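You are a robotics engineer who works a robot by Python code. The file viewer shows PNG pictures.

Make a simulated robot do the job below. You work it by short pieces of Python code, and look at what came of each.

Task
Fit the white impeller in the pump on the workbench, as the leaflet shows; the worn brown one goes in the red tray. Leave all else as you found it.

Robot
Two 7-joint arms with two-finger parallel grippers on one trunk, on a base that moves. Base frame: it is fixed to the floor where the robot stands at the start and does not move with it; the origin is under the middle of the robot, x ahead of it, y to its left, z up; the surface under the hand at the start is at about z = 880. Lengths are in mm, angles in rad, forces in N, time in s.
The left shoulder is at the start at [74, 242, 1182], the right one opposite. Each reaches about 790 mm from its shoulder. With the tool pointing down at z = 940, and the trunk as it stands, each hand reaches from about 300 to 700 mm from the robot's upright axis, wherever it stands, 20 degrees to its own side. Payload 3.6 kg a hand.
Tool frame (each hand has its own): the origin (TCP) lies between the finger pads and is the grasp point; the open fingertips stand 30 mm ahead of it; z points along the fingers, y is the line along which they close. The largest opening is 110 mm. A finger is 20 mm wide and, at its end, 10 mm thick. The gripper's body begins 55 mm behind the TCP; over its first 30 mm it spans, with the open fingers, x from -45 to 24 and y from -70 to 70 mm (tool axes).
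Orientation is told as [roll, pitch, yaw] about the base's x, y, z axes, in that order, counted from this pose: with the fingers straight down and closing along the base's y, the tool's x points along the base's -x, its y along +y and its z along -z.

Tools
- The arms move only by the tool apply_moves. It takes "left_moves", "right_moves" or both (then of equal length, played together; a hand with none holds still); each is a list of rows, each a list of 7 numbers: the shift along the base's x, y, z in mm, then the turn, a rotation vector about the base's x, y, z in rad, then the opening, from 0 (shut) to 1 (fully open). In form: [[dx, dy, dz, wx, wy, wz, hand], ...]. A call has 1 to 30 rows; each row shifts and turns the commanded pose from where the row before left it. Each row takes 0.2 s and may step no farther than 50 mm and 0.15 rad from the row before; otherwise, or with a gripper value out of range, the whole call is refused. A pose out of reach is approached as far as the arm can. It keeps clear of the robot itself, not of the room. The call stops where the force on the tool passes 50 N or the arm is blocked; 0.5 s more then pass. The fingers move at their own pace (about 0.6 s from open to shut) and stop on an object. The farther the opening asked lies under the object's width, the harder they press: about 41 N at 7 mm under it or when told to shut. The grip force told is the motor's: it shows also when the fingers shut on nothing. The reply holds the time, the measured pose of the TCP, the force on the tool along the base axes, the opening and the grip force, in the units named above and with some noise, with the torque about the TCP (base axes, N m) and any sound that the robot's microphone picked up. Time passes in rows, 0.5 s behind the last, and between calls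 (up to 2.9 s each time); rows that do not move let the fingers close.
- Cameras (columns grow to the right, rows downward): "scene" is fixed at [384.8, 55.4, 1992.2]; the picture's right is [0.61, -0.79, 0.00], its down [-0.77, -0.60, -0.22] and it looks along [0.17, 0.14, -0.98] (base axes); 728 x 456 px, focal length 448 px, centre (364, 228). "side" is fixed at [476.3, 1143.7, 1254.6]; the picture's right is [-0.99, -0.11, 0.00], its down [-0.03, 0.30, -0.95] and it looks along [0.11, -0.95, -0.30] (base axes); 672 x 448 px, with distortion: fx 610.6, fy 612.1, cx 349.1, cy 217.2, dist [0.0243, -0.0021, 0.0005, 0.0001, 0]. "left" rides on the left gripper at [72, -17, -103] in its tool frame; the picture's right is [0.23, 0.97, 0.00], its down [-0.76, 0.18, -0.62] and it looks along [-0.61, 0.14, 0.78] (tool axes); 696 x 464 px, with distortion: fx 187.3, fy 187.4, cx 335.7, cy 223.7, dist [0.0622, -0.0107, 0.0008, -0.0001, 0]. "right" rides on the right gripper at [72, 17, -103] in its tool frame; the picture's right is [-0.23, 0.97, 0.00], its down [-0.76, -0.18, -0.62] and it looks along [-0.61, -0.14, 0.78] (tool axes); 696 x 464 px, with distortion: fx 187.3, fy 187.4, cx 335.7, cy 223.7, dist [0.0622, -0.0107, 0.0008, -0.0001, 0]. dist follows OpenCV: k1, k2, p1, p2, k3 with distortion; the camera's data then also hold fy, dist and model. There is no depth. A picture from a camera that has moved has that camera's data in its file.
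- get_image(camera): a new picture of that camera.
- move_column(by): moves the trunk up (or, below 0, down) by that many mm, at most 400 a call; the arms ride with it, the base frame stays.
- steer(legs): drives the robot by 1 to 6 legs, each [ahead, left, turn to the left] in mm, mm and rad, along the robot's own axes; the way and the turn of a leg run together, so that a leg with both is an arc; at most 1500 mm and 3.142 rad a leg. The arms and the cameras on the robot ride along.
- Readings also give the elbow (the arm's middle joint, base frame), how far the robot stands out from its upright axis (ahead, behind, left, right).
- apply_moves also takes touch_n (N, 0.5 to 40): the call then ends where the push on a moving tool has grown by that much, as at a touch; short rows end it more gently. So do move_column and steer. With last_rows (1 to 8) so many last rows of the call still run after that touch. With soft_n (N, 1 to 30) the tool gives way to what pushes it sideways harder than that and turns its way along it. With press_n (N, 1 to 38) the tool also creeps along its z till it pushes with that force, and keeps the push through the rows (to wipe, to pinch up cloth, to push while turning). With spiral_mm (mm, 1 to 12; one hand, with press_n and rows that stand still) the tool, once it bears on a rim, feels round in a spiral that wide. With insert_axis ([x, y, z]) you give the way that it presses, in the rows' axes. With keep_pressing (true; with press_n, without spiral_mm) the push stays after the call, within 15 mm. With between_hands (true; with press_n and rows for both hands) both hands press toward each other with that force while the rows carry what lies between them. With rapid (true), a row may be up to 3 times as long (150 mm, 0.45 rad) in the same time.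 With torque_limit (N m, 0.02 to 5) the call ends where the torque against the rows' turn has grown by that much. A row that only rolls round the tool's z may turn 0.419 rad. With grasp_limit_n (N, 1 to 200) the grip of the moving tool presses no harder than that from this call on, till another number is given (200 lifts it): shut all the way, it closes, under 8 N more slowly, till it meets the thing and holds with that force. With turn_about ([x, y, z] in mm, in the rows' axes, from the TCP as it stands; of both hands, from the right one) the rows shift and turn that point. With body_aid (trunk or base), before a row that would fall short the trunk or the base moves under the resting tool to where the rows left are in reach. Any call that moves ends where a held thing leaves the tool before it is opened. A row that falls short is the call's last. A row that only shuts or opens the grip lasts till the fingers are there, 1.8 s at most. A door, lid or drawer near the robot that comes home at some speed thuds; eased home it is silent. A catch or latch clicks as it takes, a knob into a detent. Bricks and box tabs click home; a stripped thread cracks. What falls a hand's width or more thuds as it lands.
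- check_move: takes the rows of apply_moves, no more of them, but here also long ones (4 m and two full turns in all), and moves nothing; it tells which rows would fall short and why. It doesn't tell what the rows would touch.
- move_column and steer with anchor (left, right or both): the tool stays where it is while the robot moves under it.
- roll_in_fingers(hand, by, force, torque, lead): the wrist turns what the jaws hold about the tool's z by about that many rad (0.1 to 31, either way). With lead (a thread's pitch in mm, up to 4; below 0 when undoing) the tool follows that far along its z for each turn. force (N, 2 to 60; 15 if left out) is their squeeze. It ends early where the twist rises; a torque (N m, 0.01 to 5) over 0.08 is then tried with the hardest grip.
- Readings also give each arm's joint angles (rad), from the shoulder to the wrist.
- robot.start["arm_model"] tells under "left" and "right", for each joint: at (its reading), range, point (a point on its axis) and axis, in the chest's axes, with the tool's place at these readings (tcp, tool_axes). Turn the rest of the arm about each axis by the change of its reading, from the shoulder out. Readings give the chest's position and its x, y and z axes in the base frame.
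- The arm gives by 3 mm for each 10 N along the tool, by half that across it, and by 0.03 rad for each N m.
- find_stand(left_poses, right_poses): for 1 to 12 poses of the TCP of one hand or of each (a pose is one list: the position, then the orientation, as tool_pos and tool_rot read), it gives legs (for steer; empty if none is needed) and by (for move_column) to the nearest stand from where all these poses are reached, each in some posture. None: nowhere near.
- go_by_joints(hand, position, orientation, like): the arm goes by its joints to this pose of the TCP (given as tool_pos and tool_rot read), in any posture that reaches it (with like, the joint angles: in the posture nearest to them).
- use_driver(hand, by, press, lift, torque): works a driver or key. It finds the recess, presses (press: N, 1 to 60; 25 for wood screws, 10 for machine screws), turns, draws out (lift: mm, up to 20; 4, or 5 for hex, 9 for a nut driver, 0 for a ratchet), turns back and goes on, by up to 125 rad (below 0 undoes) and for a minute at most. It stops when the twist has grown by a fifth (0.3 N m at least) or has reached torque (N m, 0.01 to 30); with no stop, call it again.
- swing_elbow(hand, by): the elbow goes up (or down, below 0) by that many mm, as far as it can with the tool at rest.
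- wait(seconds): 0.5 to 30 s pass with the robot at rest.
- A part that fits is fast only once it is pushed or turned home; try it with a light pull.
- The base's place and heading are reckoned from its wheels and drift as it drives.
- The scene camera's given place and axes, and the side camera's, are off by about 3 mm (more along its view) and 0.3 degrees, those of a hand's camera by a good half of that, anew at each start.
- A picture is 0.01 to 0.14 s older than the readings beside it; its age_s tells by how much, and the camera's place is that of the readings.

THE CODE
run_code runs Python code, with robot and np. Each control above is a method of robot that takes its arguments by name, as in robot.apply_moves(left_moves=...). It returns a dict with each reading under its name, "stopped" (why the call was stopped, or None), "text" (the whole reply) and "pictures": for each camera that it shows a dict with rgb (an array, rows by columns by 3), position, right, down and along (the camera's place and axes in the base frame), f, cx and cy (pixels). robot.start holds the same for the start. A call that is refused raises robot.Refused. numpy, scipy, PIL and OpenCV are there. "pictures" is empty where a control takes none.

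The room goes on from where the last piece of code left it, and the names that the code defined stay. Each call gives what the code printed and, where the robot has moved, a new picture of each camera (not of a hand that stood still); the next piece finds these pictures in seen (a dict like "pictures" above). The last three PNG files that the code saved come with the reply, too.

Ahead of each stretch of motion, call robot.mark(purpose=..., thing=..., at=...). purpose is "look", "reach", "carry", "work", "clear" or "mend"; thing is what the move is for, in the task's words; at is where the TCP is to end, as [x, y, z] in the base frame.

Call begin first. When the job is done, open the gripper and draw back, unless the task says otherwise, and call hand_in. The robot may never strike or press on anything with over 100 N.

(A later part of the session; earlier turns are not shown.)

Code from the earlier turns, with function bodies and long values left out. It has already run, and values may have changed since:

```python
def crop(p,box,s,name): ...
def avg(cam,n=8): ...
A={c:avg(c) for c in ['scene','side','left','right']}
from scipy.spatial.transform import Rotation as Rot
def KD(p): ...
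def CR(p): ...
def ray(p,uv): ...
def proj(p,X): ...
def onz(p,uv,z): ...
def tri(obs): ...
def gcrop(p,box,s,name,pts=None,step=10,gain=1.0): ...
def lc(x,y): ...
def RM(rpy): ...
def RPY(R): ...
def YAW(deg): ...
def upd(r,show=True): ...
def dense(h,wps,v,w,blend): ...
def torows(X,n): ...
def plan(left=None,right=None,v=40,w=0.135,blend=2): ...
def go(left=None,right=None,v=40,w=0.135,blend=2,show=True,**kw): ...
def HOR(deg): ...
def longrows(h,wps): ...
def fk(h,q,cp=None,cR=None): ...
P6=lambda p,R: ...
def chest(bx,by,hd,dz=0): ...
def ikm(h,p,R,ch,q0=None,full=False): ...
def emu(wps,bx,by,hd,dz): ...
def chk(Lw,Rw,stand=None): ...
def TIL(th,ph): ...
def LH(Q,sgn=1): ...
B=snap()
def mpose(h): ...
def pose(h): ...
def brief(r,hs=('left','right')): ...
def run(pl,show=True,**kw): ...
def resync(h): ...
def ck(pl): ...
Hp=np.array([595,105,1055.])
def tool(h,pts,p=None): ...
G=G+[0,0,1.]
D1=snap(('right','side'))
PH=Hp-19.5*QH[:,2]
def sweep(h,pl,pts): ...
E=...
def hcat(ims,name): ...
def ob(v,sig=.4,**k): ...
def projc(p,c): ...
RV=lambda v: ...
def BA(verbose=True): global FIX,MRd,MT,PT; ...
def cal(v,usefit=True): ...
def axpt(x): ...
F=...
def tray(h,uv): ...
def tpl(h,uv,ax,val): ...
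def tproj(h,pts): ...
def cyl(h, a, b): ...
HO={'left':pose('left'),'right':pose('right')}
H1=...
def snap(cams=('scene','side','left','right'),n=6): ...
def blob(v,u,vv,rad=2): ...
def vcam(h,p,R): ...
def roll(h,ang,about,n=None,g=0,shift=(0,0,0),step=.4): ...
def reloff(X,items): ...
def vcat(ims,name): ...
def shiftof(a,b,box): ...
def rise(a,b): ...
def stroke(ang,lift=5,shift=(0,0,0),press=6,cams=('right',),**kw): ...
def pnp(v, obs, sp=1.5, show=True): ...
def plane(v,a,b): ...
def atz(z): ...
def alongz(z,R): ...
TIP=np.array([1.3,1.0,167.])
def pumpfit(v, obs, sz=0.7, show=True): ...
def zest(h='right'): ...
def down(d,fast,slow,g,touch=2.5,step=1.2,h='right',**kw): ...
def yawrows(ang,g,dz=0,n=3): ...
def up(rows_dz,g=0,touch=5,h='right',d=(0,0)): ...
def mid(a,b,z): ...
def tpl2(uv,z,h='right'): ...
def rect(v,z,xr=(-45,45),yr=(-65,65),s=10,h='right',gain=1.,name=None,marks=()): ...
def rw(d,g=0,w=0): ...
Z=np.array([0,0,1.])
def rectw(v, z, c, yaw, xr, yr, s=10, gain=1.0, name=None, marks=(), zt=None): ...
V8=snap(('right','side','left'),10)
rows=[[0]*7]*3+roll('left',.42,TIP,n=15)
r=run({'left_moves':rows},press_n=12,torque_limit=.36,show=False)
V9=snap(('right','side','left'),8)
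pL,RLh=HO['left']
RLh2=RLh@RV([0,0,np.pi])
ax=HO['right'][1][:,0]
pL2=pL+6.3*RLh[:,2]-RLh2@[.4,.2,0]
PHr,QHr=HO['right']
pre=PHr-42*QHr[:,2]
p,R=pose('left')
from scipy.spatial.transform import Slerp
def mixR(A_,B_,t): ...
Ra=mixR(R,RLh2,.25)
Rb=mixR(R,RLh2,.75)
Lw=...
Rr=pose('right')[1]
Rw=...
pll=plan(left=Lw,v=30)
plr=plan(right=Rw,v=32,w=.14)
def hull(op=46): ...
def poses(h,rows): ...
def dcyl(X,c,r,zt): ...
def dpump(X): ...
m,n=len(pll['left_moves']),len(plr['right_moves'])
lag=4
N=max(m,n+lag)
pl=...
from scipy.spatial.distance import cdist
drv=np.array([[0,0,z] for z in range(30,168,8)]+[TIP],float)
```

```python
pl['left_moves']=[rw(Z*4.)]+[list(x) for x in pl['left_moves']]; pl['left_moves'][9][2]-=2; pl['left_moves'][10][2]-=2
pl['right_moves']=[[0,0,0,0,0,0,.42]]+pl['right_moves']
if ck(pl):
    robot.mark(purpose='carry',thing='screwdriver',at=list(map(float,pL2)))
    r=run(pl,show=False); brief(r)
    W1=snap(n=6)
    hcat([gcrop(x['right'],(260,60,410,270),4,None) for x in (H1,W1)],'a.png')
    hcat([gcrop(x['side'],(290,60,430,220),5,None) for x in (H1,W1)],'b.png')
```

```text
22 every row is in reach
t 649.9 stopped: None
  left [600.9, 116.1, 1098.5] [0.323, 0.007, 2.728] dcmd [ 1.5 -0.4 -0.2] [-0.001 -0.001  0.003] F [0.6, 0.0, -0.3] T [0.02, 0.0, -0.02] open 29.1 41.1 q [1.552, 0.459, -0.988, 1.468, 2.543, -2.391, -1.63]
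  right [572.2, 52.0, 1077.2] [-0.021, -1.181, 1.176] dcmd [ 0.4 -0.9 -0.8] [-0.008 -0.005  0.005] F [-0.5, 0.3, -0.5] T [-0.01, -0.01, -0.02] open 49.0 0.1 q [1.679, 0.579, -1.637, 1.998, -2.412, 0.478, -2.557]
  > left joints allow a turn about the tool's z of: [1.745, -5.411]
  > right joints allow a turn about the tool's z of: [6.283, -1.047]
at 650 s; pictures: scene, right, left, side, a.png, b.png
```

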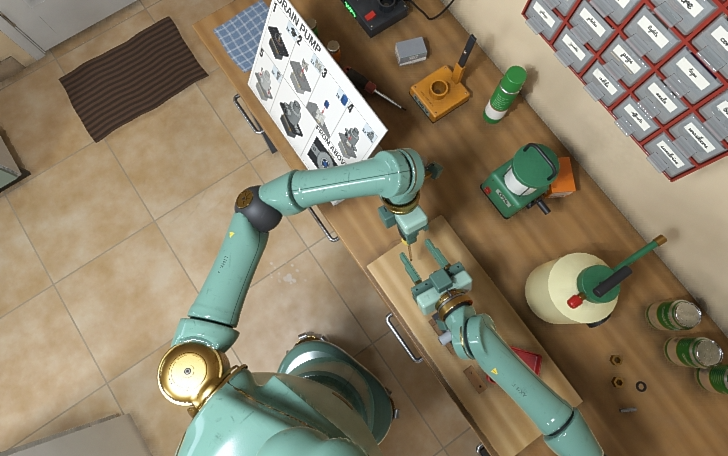

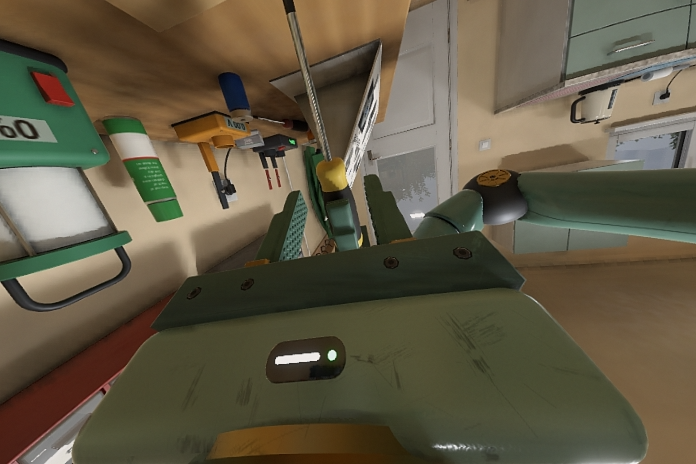

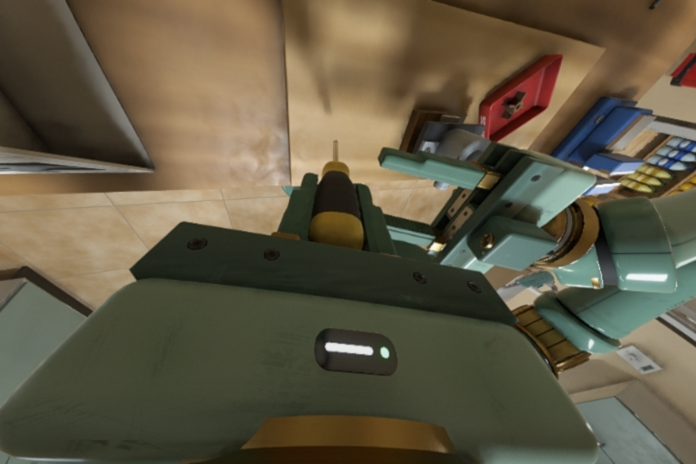

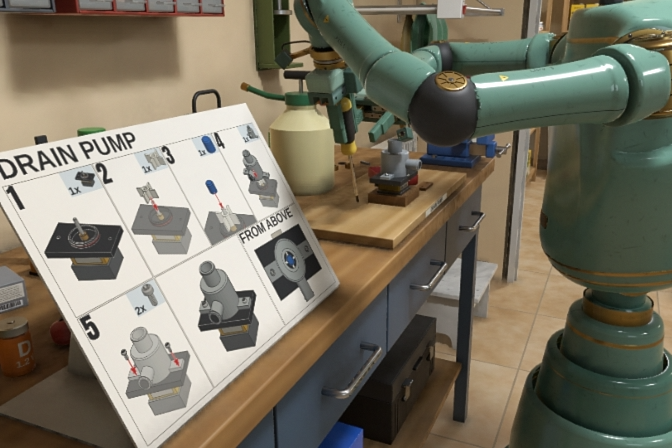

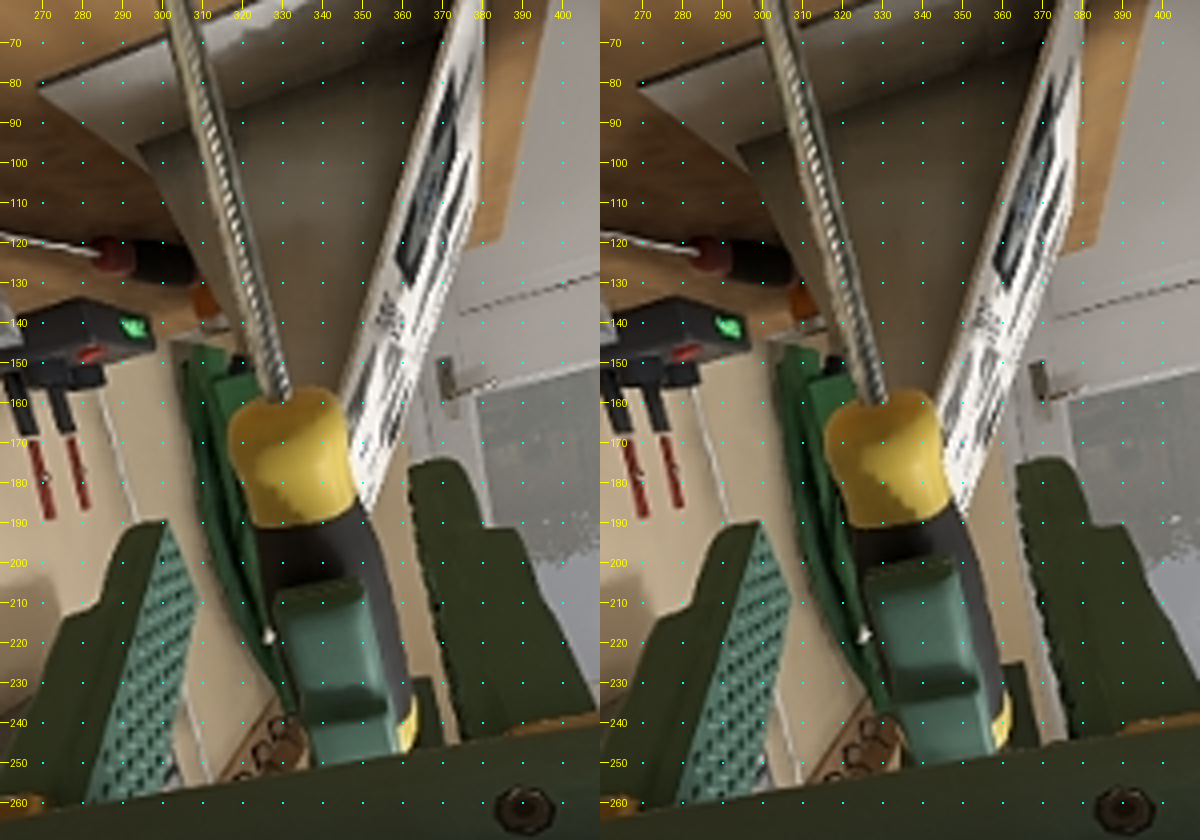

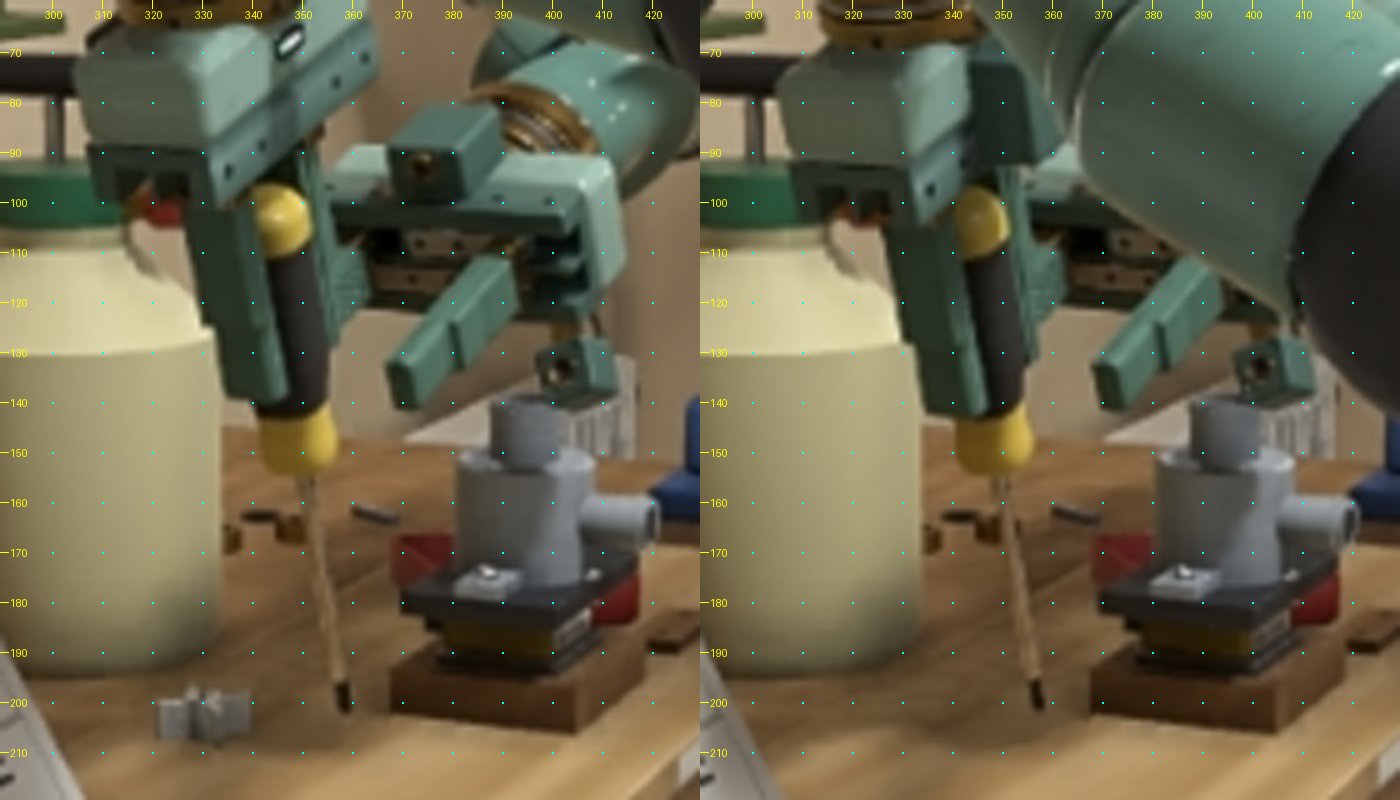

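```python
PH2=PHr-.9*QHr[:,1]
robot.mark(purpose='reach',thing='screwdriver',at=list(map(float,PH2)))
pl=plan(right=[(PH2,None,.36)],v=16); pl['right_moves']+=[[0,0,0,0,0,0,0]]
r=run(pl,show=False,grasp_limit_n=200); brief(r)
W2=snap(n=6)
hcat([gcrop(x['right'],(260,60,410,270),4,None) for x in (F,W2)],'a.png')
# plan the rest
p,R=pose('left')
Lw=[(p-68*R[:,2],None,.5),([560,205,1185],mixR(R,YAW(-204),.7),.5),([490,240,1180],YAW(-204),.5)]
RG=YAW(-17.2)
Rw=[(PH2+[6,-4,6],mixR(QHr,RG,.15),0),([612,72,1040],mixR(QHr,RG,.6),0),(G+[0,0,45],RG,0),(G+[0,0,7],RG,0)]
pll=plan(left=Lw,v=30); plr=plan(right=Rw,v=28,w=.13)
for x in pll['left_moves']: x[6]=.5
m,n=len(pll['left_moves']),len(plr['right_moves']); lag=4; N=max(m,n+lag)
pl={'left_moves':pll['left_moves']+[[0,0,0,0,0,0,.5]]*(N-m),'right_moves':[[0]*7]*lag+plr['right_moves']+[[0]*7]*(N-n-lag)}
drvR=np.array([[x,0,19.5+x*.055] for x in range(-85,122,6)],float)
for (a,A_),(b,B_) in zip(poses('left',pl['left_moves']),poses('right',pl['right_moves'])):
    XL=a+hull(55)@A_.T; XR=b+np.r_[hull(26),drvR]@B_.T
    print(a.round(),b.round(),'tip',XR[-1].round(),'Rpump',round(dpump(XR)),'LR',round(cdist(XL,XR).min()),'Ldrv',round(cdist(XL,XR[-len(drvR):]).min()),'leaf',round(cdist(XL,np.linspace([583,310,880],[726,261,1147],30)).min()))
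ck(pl)
```

```text
t 651.7 stopped: None
  left [600.8, 116.1, 1098.3] [0.326, 0.007, 2.727] dcmd [ 1.4 -0.4 -0.4] [-0.004  0.     0.002] F [-0.2, -0.3, -1.9] T [0.0, 0.0, -0.05] open 29.1 41.2 q [1.552, 0.459, -0.988, 1.468, 2.543, -2.391, -1.63]
  right [589.0, 86.5, 1061.5] [-0.013, -1.18, 1.168] dcmd [ 0.5 -1.6 -0.8] [-0.008 -0.002  0.004] F [1.4, 0.1, 0.3] T [0.0, 0.0, 0.01] open 25.8 41.2 q [1.639, 0.454, -1.637, 1.862, -2.436, 0.464, -2.555]
  > right joints allow a turn about the tool's z of: [6.283, -1.047]
[ 600.  119. 1106.] [ 588.   88. 1062.] tip [580.  69. 942.] Rpump 34 LR 10 Ldrv 26 leaf 96
[ 603.  125. 1126.] [ 588.   88. 1062.] tip [580.  69. 942.] Rpump 34 LR 27 Ldrv 27 leaf 95
[ 604.  135. 1152.] [ 588.   88. 1062.] tip [580.  69. 942.] Rpump 34 LR 27 Ldrv 27 leaf 95
[ 597.  152. 1167.] [ 588.   88. 1062.] tip [580.  69. 942.] Rpump 34 LR 22 Ldrv 22 leaf 102
[ 581.  175. 1175.] [ 589.   88. 1063.] tip [578.  68. 943.] Rpump 33 LR 38 Ldrv 38 leaf 116
[ 564.  197. 1182.] [ 591.   86. 1065.] tip [572.  65. 947.] Rpump 31 LR 71 Ldrv 71 leaf 129
[ 542.  214. 1183.] [ 594.   84. 1067.] tip [563.  61. 951.] Rpump 35 LR 73 Ldrv 109 leaf 144
[ 516.  227. 1182.] [ 597.   83. 1065.] tip [554.  58. 953.] Rpump 44 LR 84 Ldrv 148 leaf 164
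[ 497.  237. 1180.] [ 599.   81. 1060.] tip [546.  56. 954.] Rpump 54 LR 103 Ldrv 180 leaf 180
[ 490.  240. 1180.] [ 602.   79. 1056.] tip [538.  56. 955.] Rpump 66 LR 111 Ldrv 196 leaf 186
[ 490.  240. 1180.] [ 605.   77. 1052.] tip [531.  56. 957.] Rpump 74 LR 110 Ldrv 205 leaf 186
[ 490.  240. 1180.] [ 607.   75. 1047.] tip [525.  58. 960.] Rpump 84 LR 114 Ldrv 211 leaf 186
[ 490.  240. 1180.] [ 610.   73. 1043.] tip [519.  60. 963.] Rpump 94 LR 111 Ldrv 216 leaf 186
[ 490.  240. 1180.] [ 613.   72. 1036.] tip [515.  65. 964.] Rpump 103 LR 108 Ldrv 219 leaf 186
[ 490.  240. 1180.] [ 615.   72. 1026.] tip [511.  71. 962.] Rpump 101 LR 106 Ldrv 222 leaf 186
[ 490.  240. 1180.] [ 617.   72. 1015.] tip [509.  78. 960.] Rpump 100 LR 98 Ldrv 224 leaf 186
[ 490.  240. 1180.] [ 619.   72. 1004.] tip [507.  85. 957.] Rpump 99 LR 88 Ldrv 224 leaf 186
[ 490.  240. 1180.] [621.  72. 993.] tip [508.  93. 955.] Rpump 97 LR 86 Ldrv 223 leaf 186
[ 490.  240. 1180.] [623.  71. 981.] tip [509. 101. 951.] Rpump 95 LR 85 Ldrv 223 leaf 186
[ 490.  240. 1180.] [624.  71. 963.] tip [511. 106. 936.] Rpump 86 LR 96 Ldrv 234 leaf 186
[ 490.  240. 1180.] [625.  71. 945.] tip [511. 107. 919.] Rpump 77 LR 109 Ldrv 250 leaf 186
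[ 490.  240. 1180.] [625.  71. 938.] tip [511. 107. 912.] Rpump 74 LR 113 Ldrv 256 leaf 186
22 every row is in reach
at 652 s; pictures: scene, right, side, a.png
```

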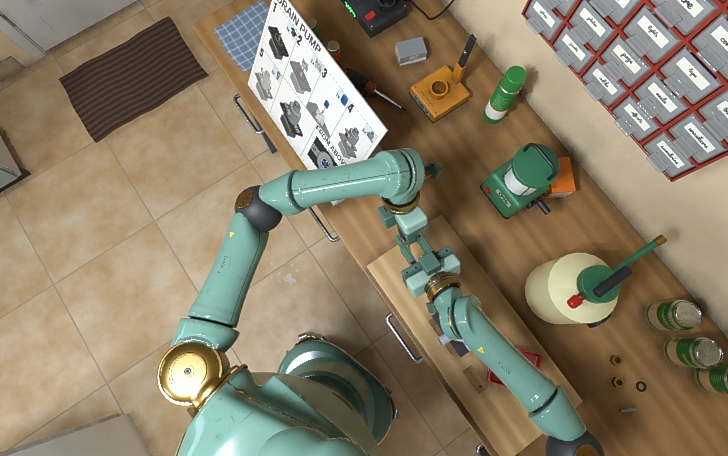

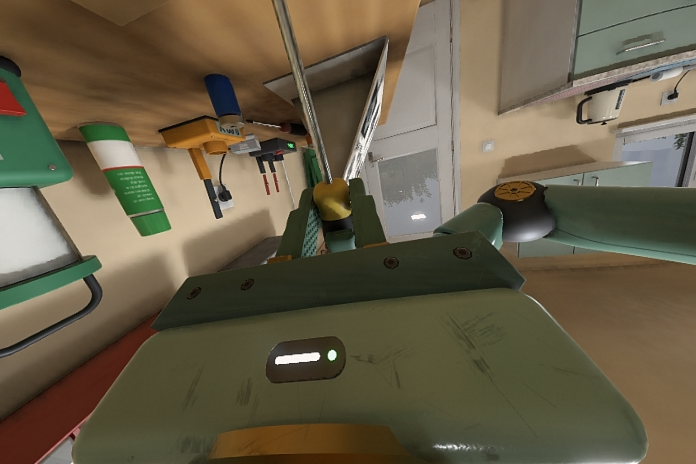

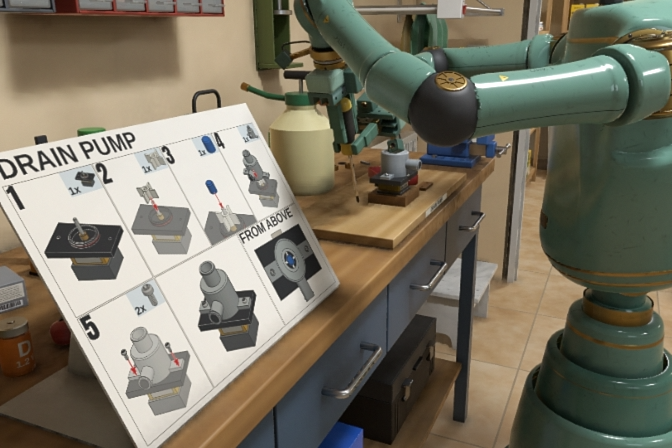

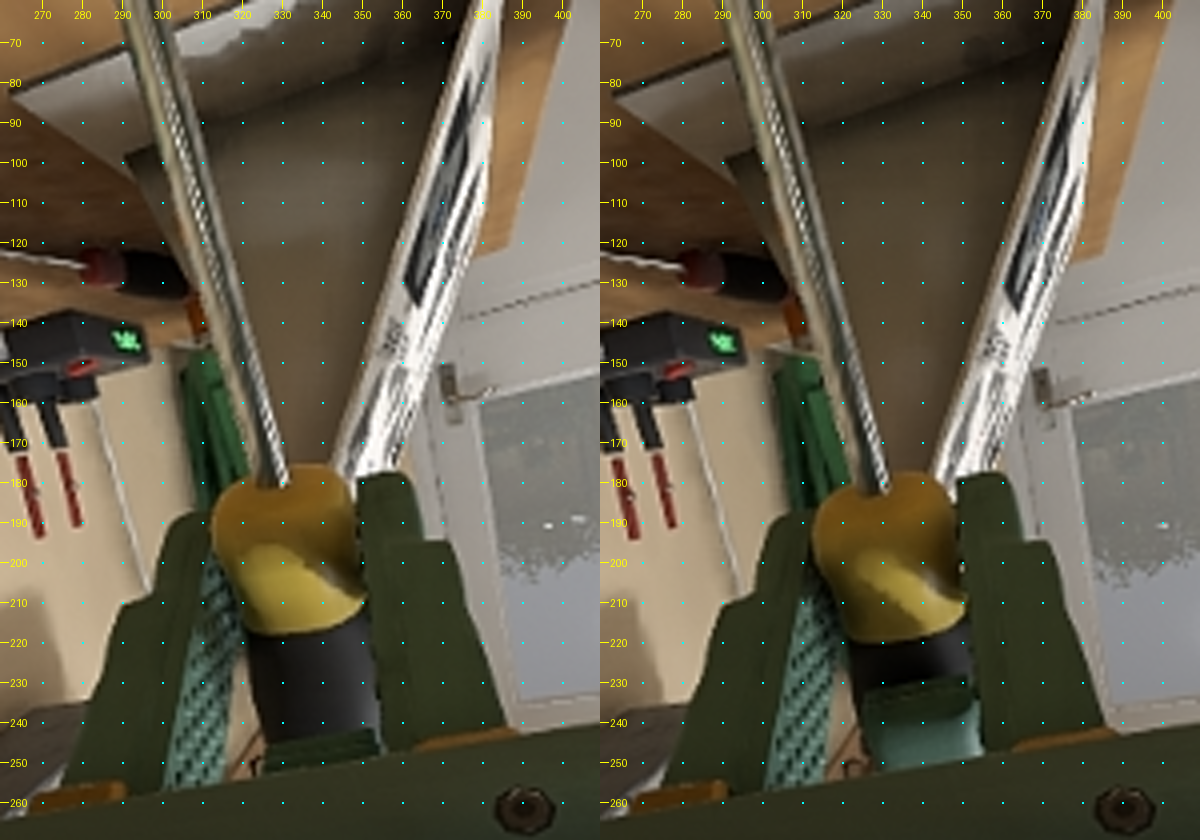

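```python
p,R=pose('left')
Lw=[(p-95*R[:,2],None,.5),([560,205,1205],mixR(R,YAW(-204),.7),.5),([490,240,1195],YAW(-204),.5)]
pll=plan(left=Lw,v=32)
for x in pll['left_moves']: x[6]=.5
m,n=len(pll['left_moves']),len(plr['right_moves']); lag=4; N=max(m,n+lag)
pl={'left_moves':pll['left_moves']+[[0,0,0,0,0,0,.5]]*(N-m),'right_moves':[[0]*7]*lag+plr['right_moves']+[[0]*7]*(N-n-lag)}
drvR=np.array([[x,0,19.5+x*.055] for x in range(-92,122,6)],float)
print([round(cdist(a+hull(55)@A_.T,b+drvR@B_.T).min()) for (a,A_),(b,B_) in zip(poses('left',pl['left_moves']),poses('right',pl['right_moves']))])
if ck(pl):
    robot.mark(purpose='clear',thing='screwdriver',at=[490,240,1195])
    r=run({'left_moves':[[0,0,0,0,0,0,.5]]},show=False); print(r['left_opening'],r['right_opening'],r['stopped'])
    robot.mark(purpose='carry',thing='screwdriver',at=list(map(float,G)))
    r=run(pl,show=False); brief(r)
    W3=snap(n=6)
    hcat([gcrop(x['right'],(230,0,430,270),3,None) for x in (D1,W3)],'a.png')
    hcat([gcrop(x['side'],(270,150,430,250),5,None) for x in (D1,W3)],'b.png')
```

```text
[21, 27, 26, 30, 39, 69, 109, 150, 185, 203, 212, 220, 225, 230, 234, 236, 237, 236, 237, 248, 264, 270]
22 every row is in reach
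54.9 25.8 None
t 657.2 stopped: None
  left [489.0, 240.1, 1193.8] [0.004, 0.005, 2.722] dcmd [-1.   0.1 -1.2] [-0.006 -0.003 -0.001] F [-0.3, 0.2, 0.2] T [0.02, -0.03, 0.02] open 54.9 0.1 q [2.382, 0.906, -1.733, 1.925, 2.857, -2.201, -1.744]
  right [625.6, 71.4, 938.2] [0.003, 0.0, -0.29] dcmd [ 1.   0.  -0.3] [ 0.003 -0.001  0.01 ] F [-0.1, -0.2, -0.8] T [-0.01, 0.0, -0.01] open 25.8 40.9 q [1.709, -0.182, -1.798, 0.862, -1.93, 1.665, -2.323]
  > left joints allow a turn about the tool's z of: [1.222, -5.236]
  > right joints allow a turn about the tool's z of: [5.585, -0.698]
at 657 s; pictures: scene, right, left, side, a.png, b.png
```

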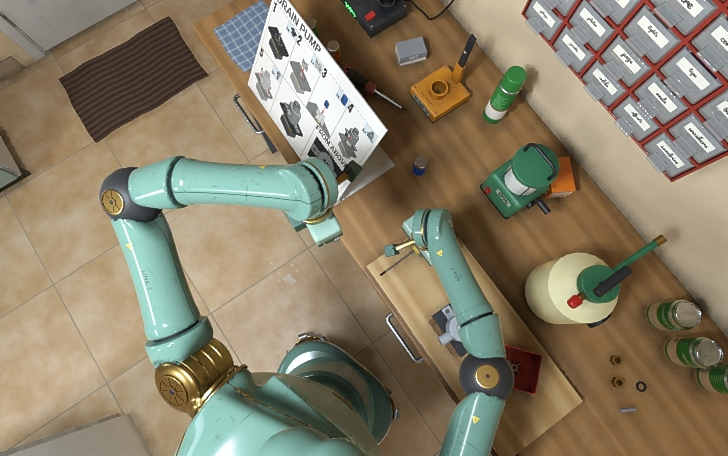

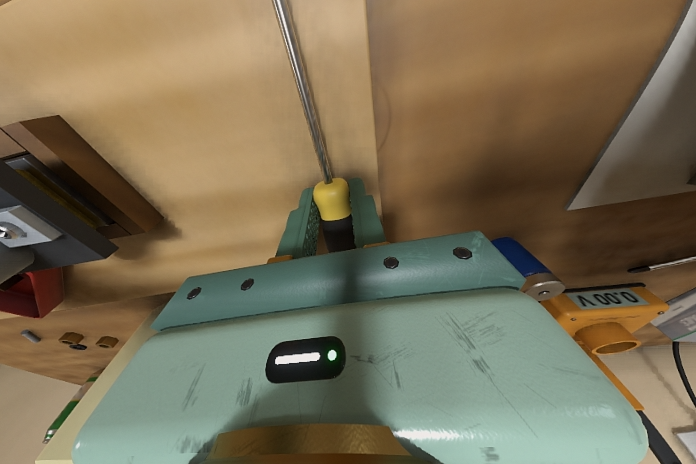

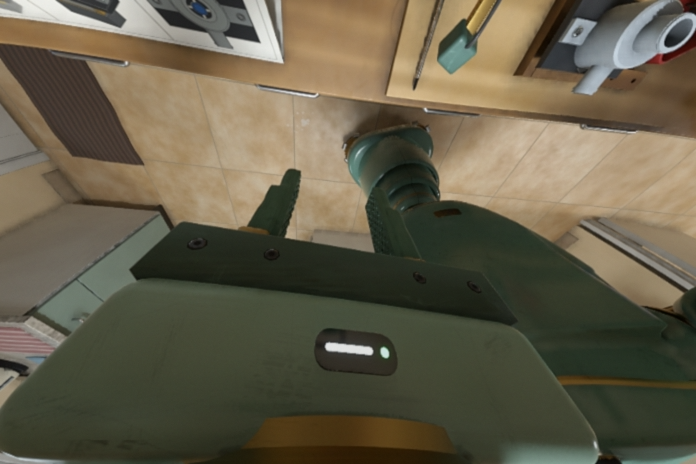

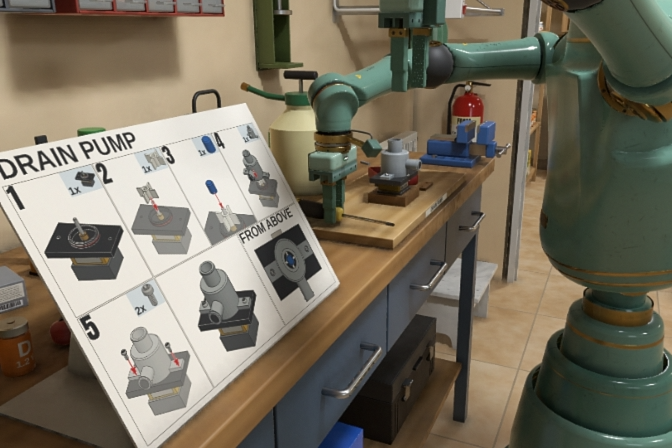

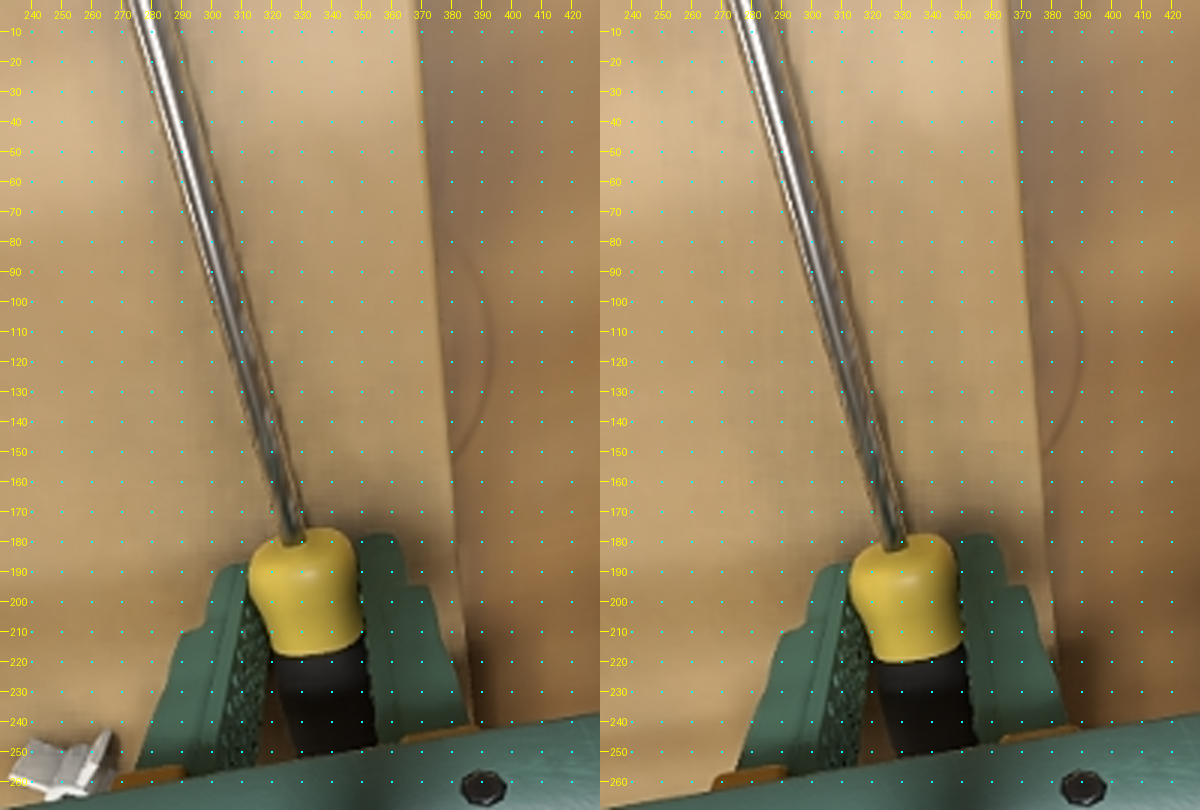

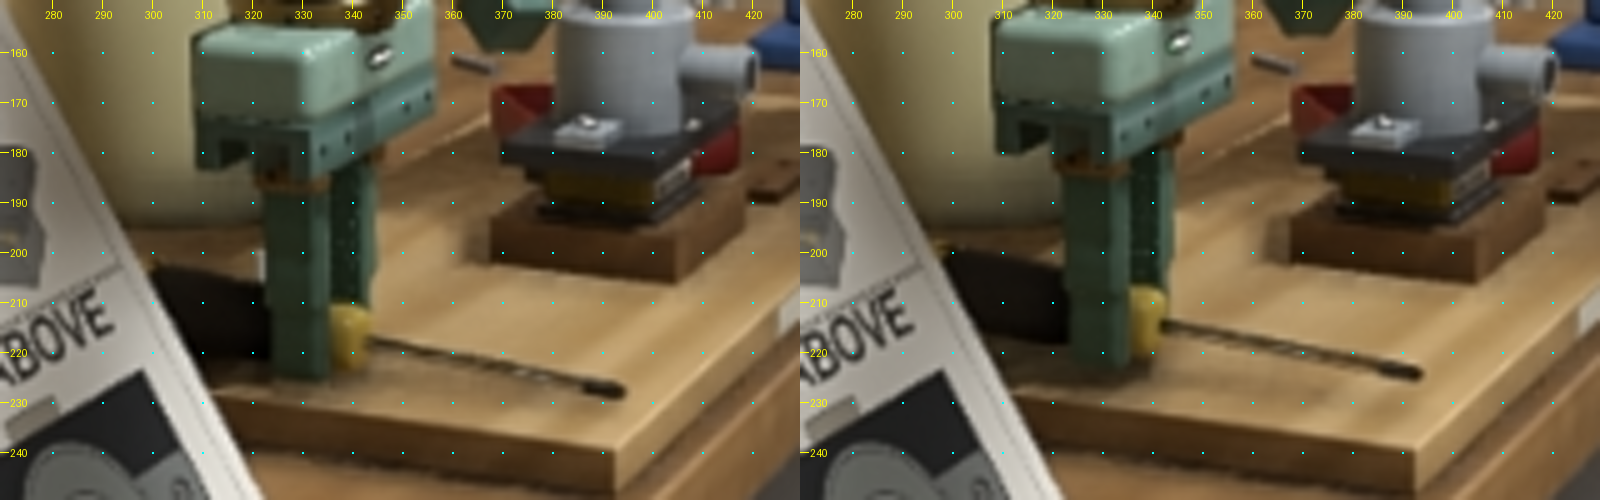

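```python
r=down((0,0),4,4.8,0,touch=3,step=1.2)
W4=snap(('side','right'),6)
hcat([gcrop(x['side'],(270,150,430,250),5,None) for x in (D1,W4)],'b.png')
```

```text
t 658.8 stopped: stopped in row 5 (right hand): the force on the tool changed by as much as was asked; the commanded pose now lies on the row's line, as far along as the tool got
  right [623.5, 71.5, 932.0] [0.003, 0.0, -0.29] dcmd [-1.1  0.1 -0.5] [ 0.003 -0.001  0.01 ] F [0.0, -0.5, -1.0] T [0.0, 0.01, 0.03] open 25.8 40.8 q [1.696, -0.18, -1.801, 0.864, -1.934, 1.653, -2.316]
  > right joints allow a turn about the tool's z of: [5.585, -0.698]
  > stopped in row 5 (right hand): the force on the tool changed by as much as was asked; the commanded pose now lies on the row's line, as far along as the tool got
  z 932.5
at 659 s; pictures: scene, right, side, b.png
```

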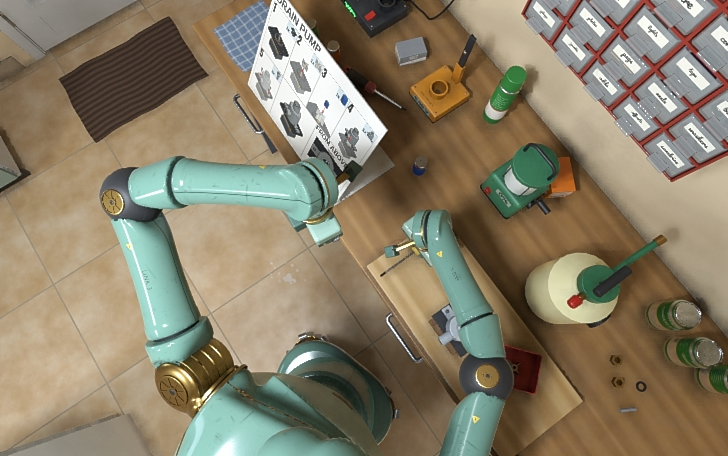

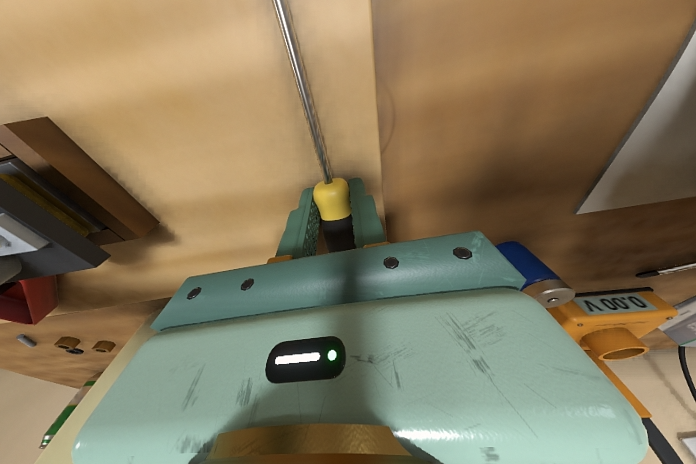

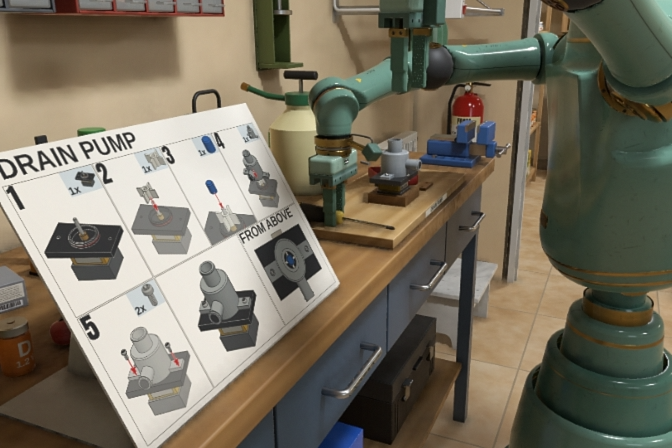

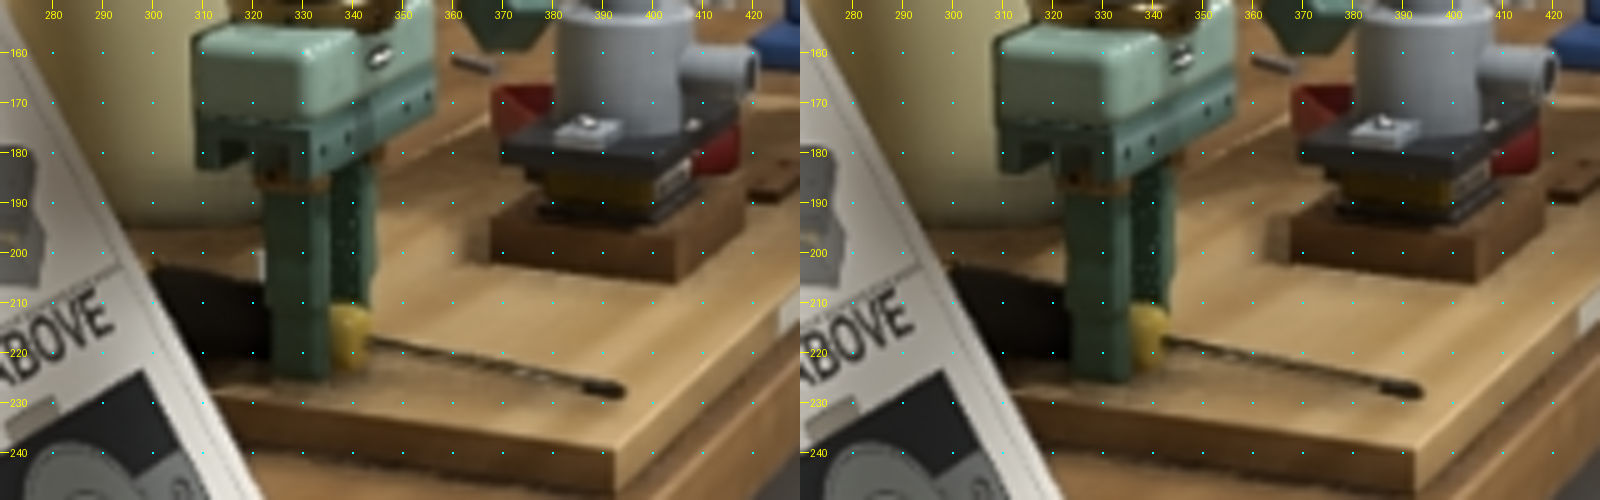

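```python
p,R=pose('right')
robot.mark(purpose='clear',thing='screwdriver',at=[490,-230,1170])
pl=plan(right=[(p+[0,0,60],None,.45),([600,35,1090],None,.6),([540,-100,1150],None,.8),([490,-230,1170],None,.8)],v=34)
pl['right_moves']=[[0,0,-.3,0,0,0,.28],[0,0,0,0,0,0,.42]]+pl['right_moves']
for x in pl['right_moves'][2:]: x[6]=max(x[6],.42)
if ck(pl):
    r=run(pl,show=False); brief(r)
X1=snap(n=10)
hcat([gcrop(x['scene'],(340,170,620,456),3,None,step=50) for x in (B,X1)],'a.png')
hcat([gcrop(x['side'],(270,120,470,260),4,None,step=50) for x in (B,X1)],'b.png')
hcat([gcrop(x['scene'],(0,0,728,456),1.2,None,step=500) for x in (A,X1)],'c.png')
```

```text
18 every row is in reach
t 663.7 stopped: None
  left [488.9, 240.0, 1193.7] [0.004, 0.005, 2.722] dcmd [-1.1  0.  -1.3] [-0.006 -0.003 -0.001] F [-0.2, -0.3, 0.0] T [0.0, -0.01, -0.01] open 54.9 0.1 q [2.382, 0.906, -1.733, 1.925, 2.857, -2.201, -1.744]
  right [490.1, -230.8, 1167.5] [0.001, 0.003, -0.295] dcmd [ 0.1 -0.8 -2.2] [0.002 0.003 0.005] F [-0.7, 0.6, -0.7] T [-0.01, -0.02, 0.0] open 86.9 0.0 q [2.334, 0.897, -1.745, 1.97, -1.822, 2.114, -2.499]
  > right joints allow a turn about the tool's z of: [5.934, -0.524]
at 664 s; pictures: scene, right, side, a.png, b.png, c.png
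```

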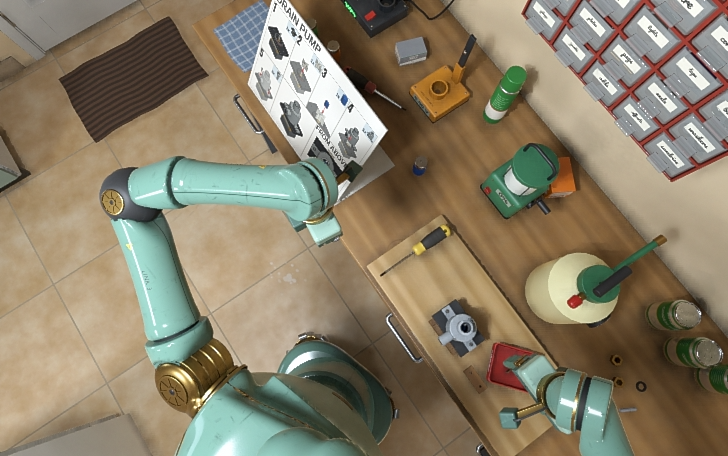

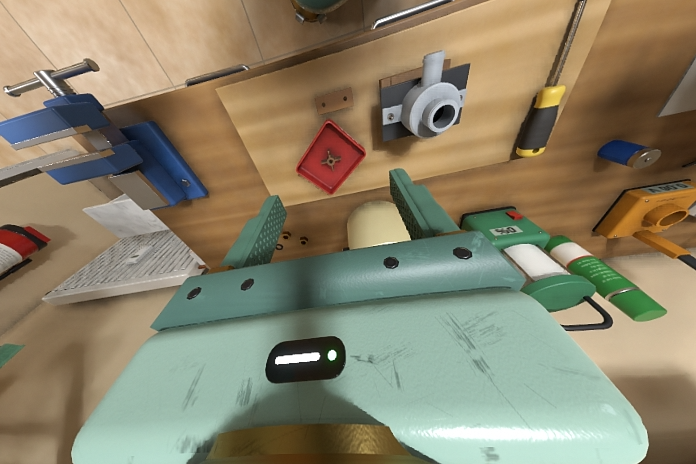

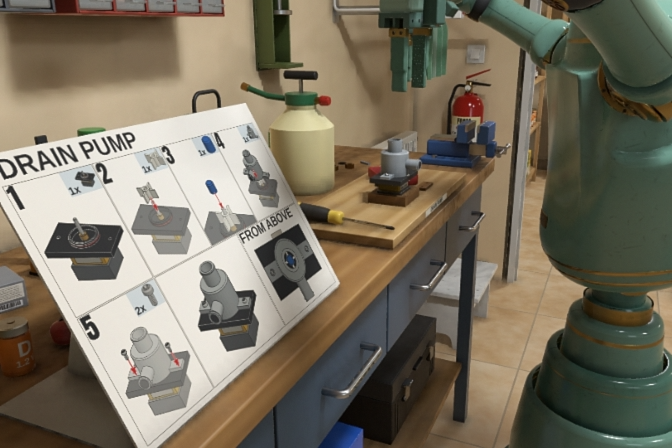

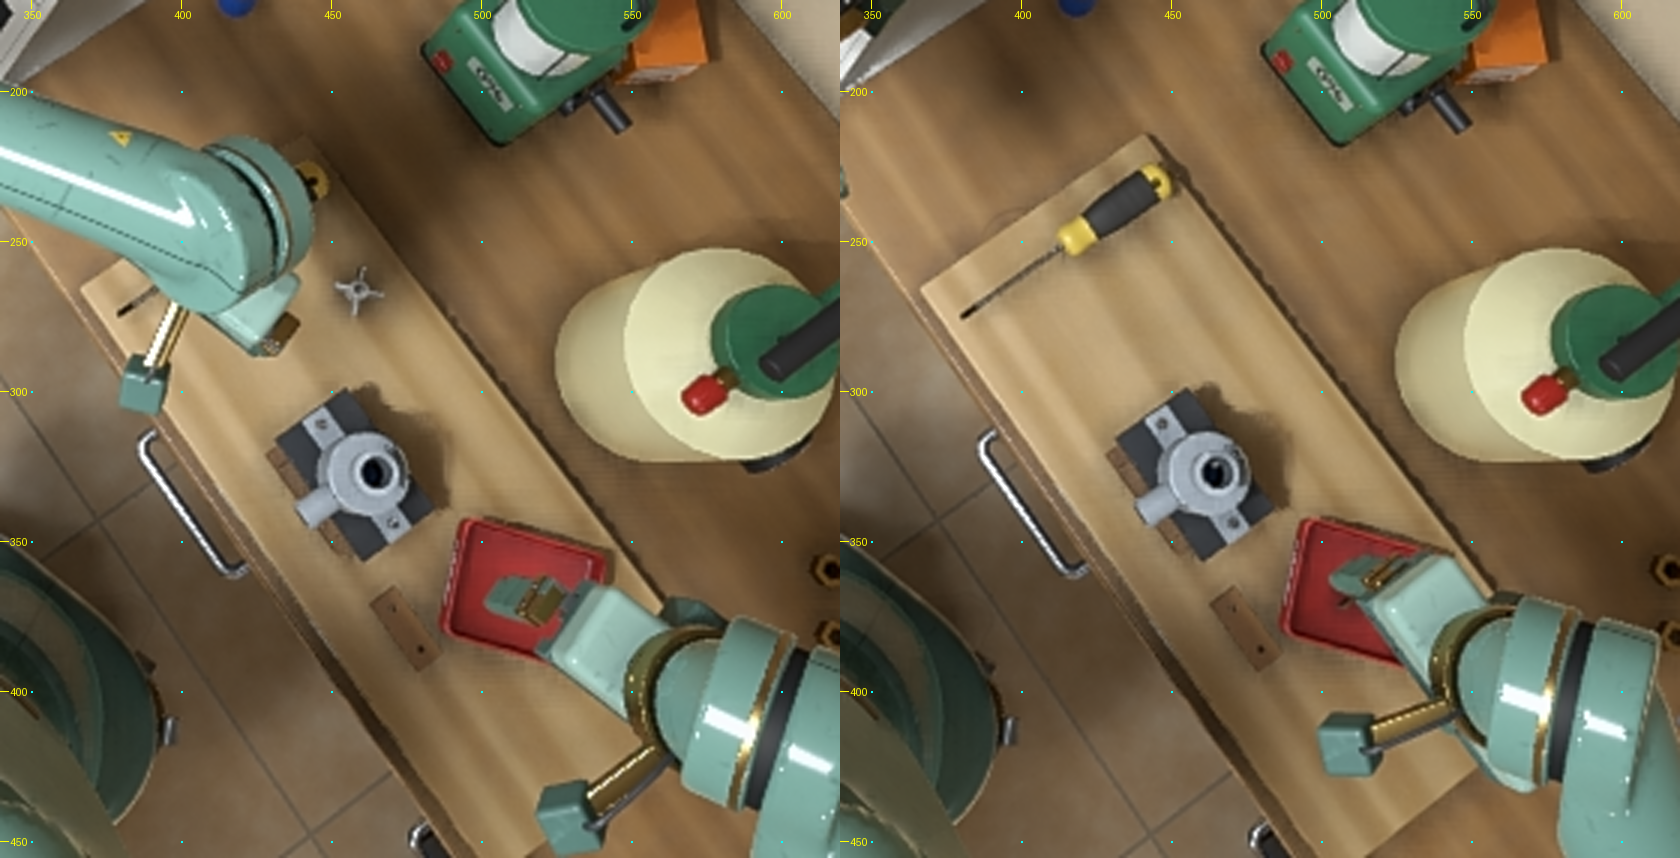

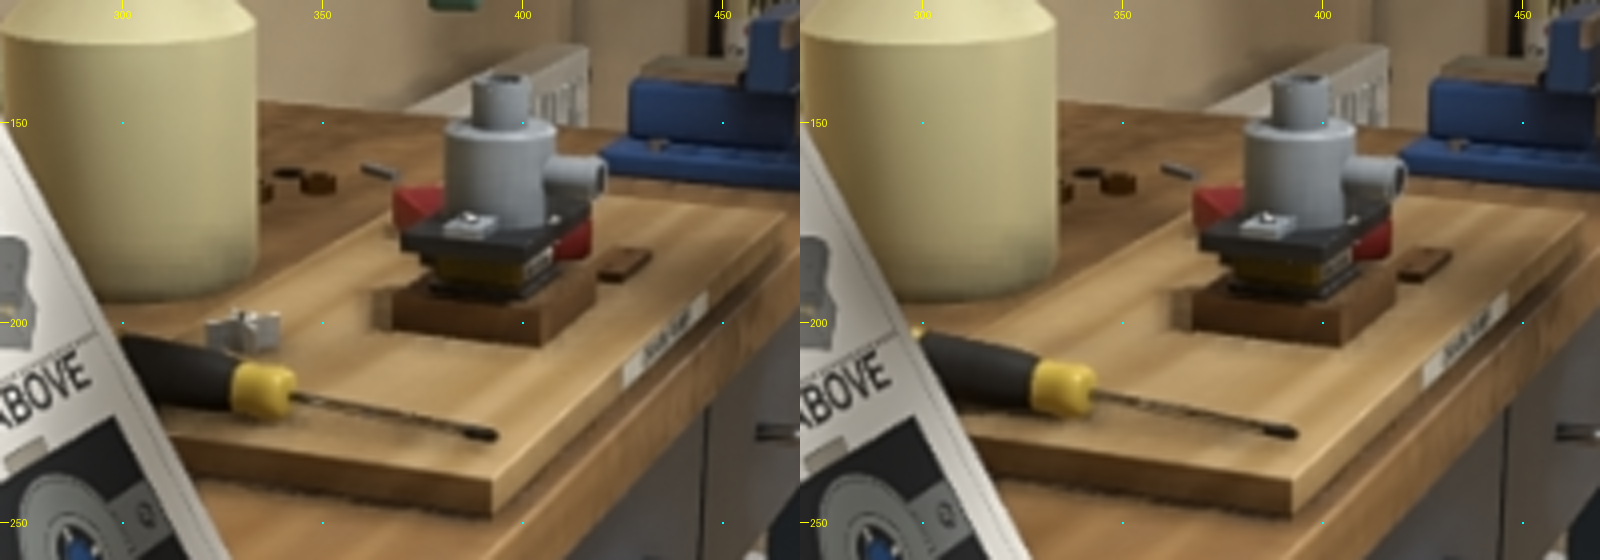

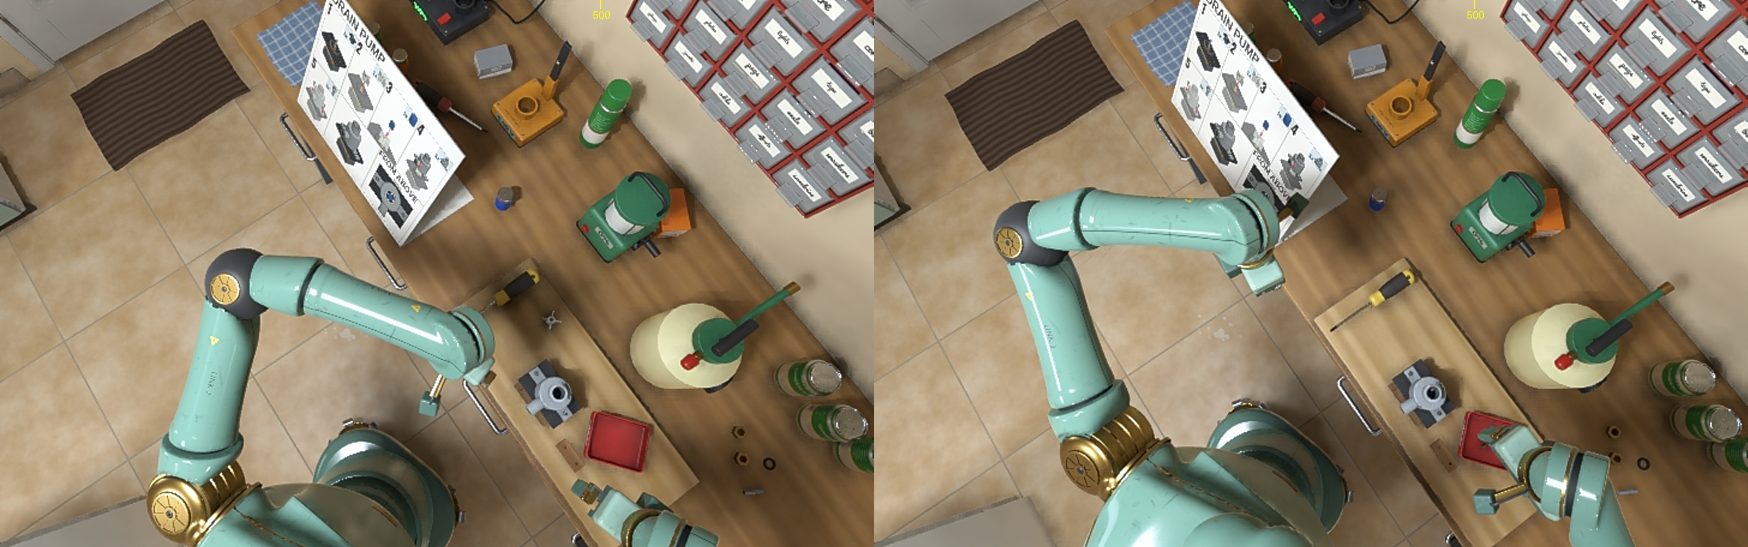

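Request:
hand_in()

```text
Handed in.
```

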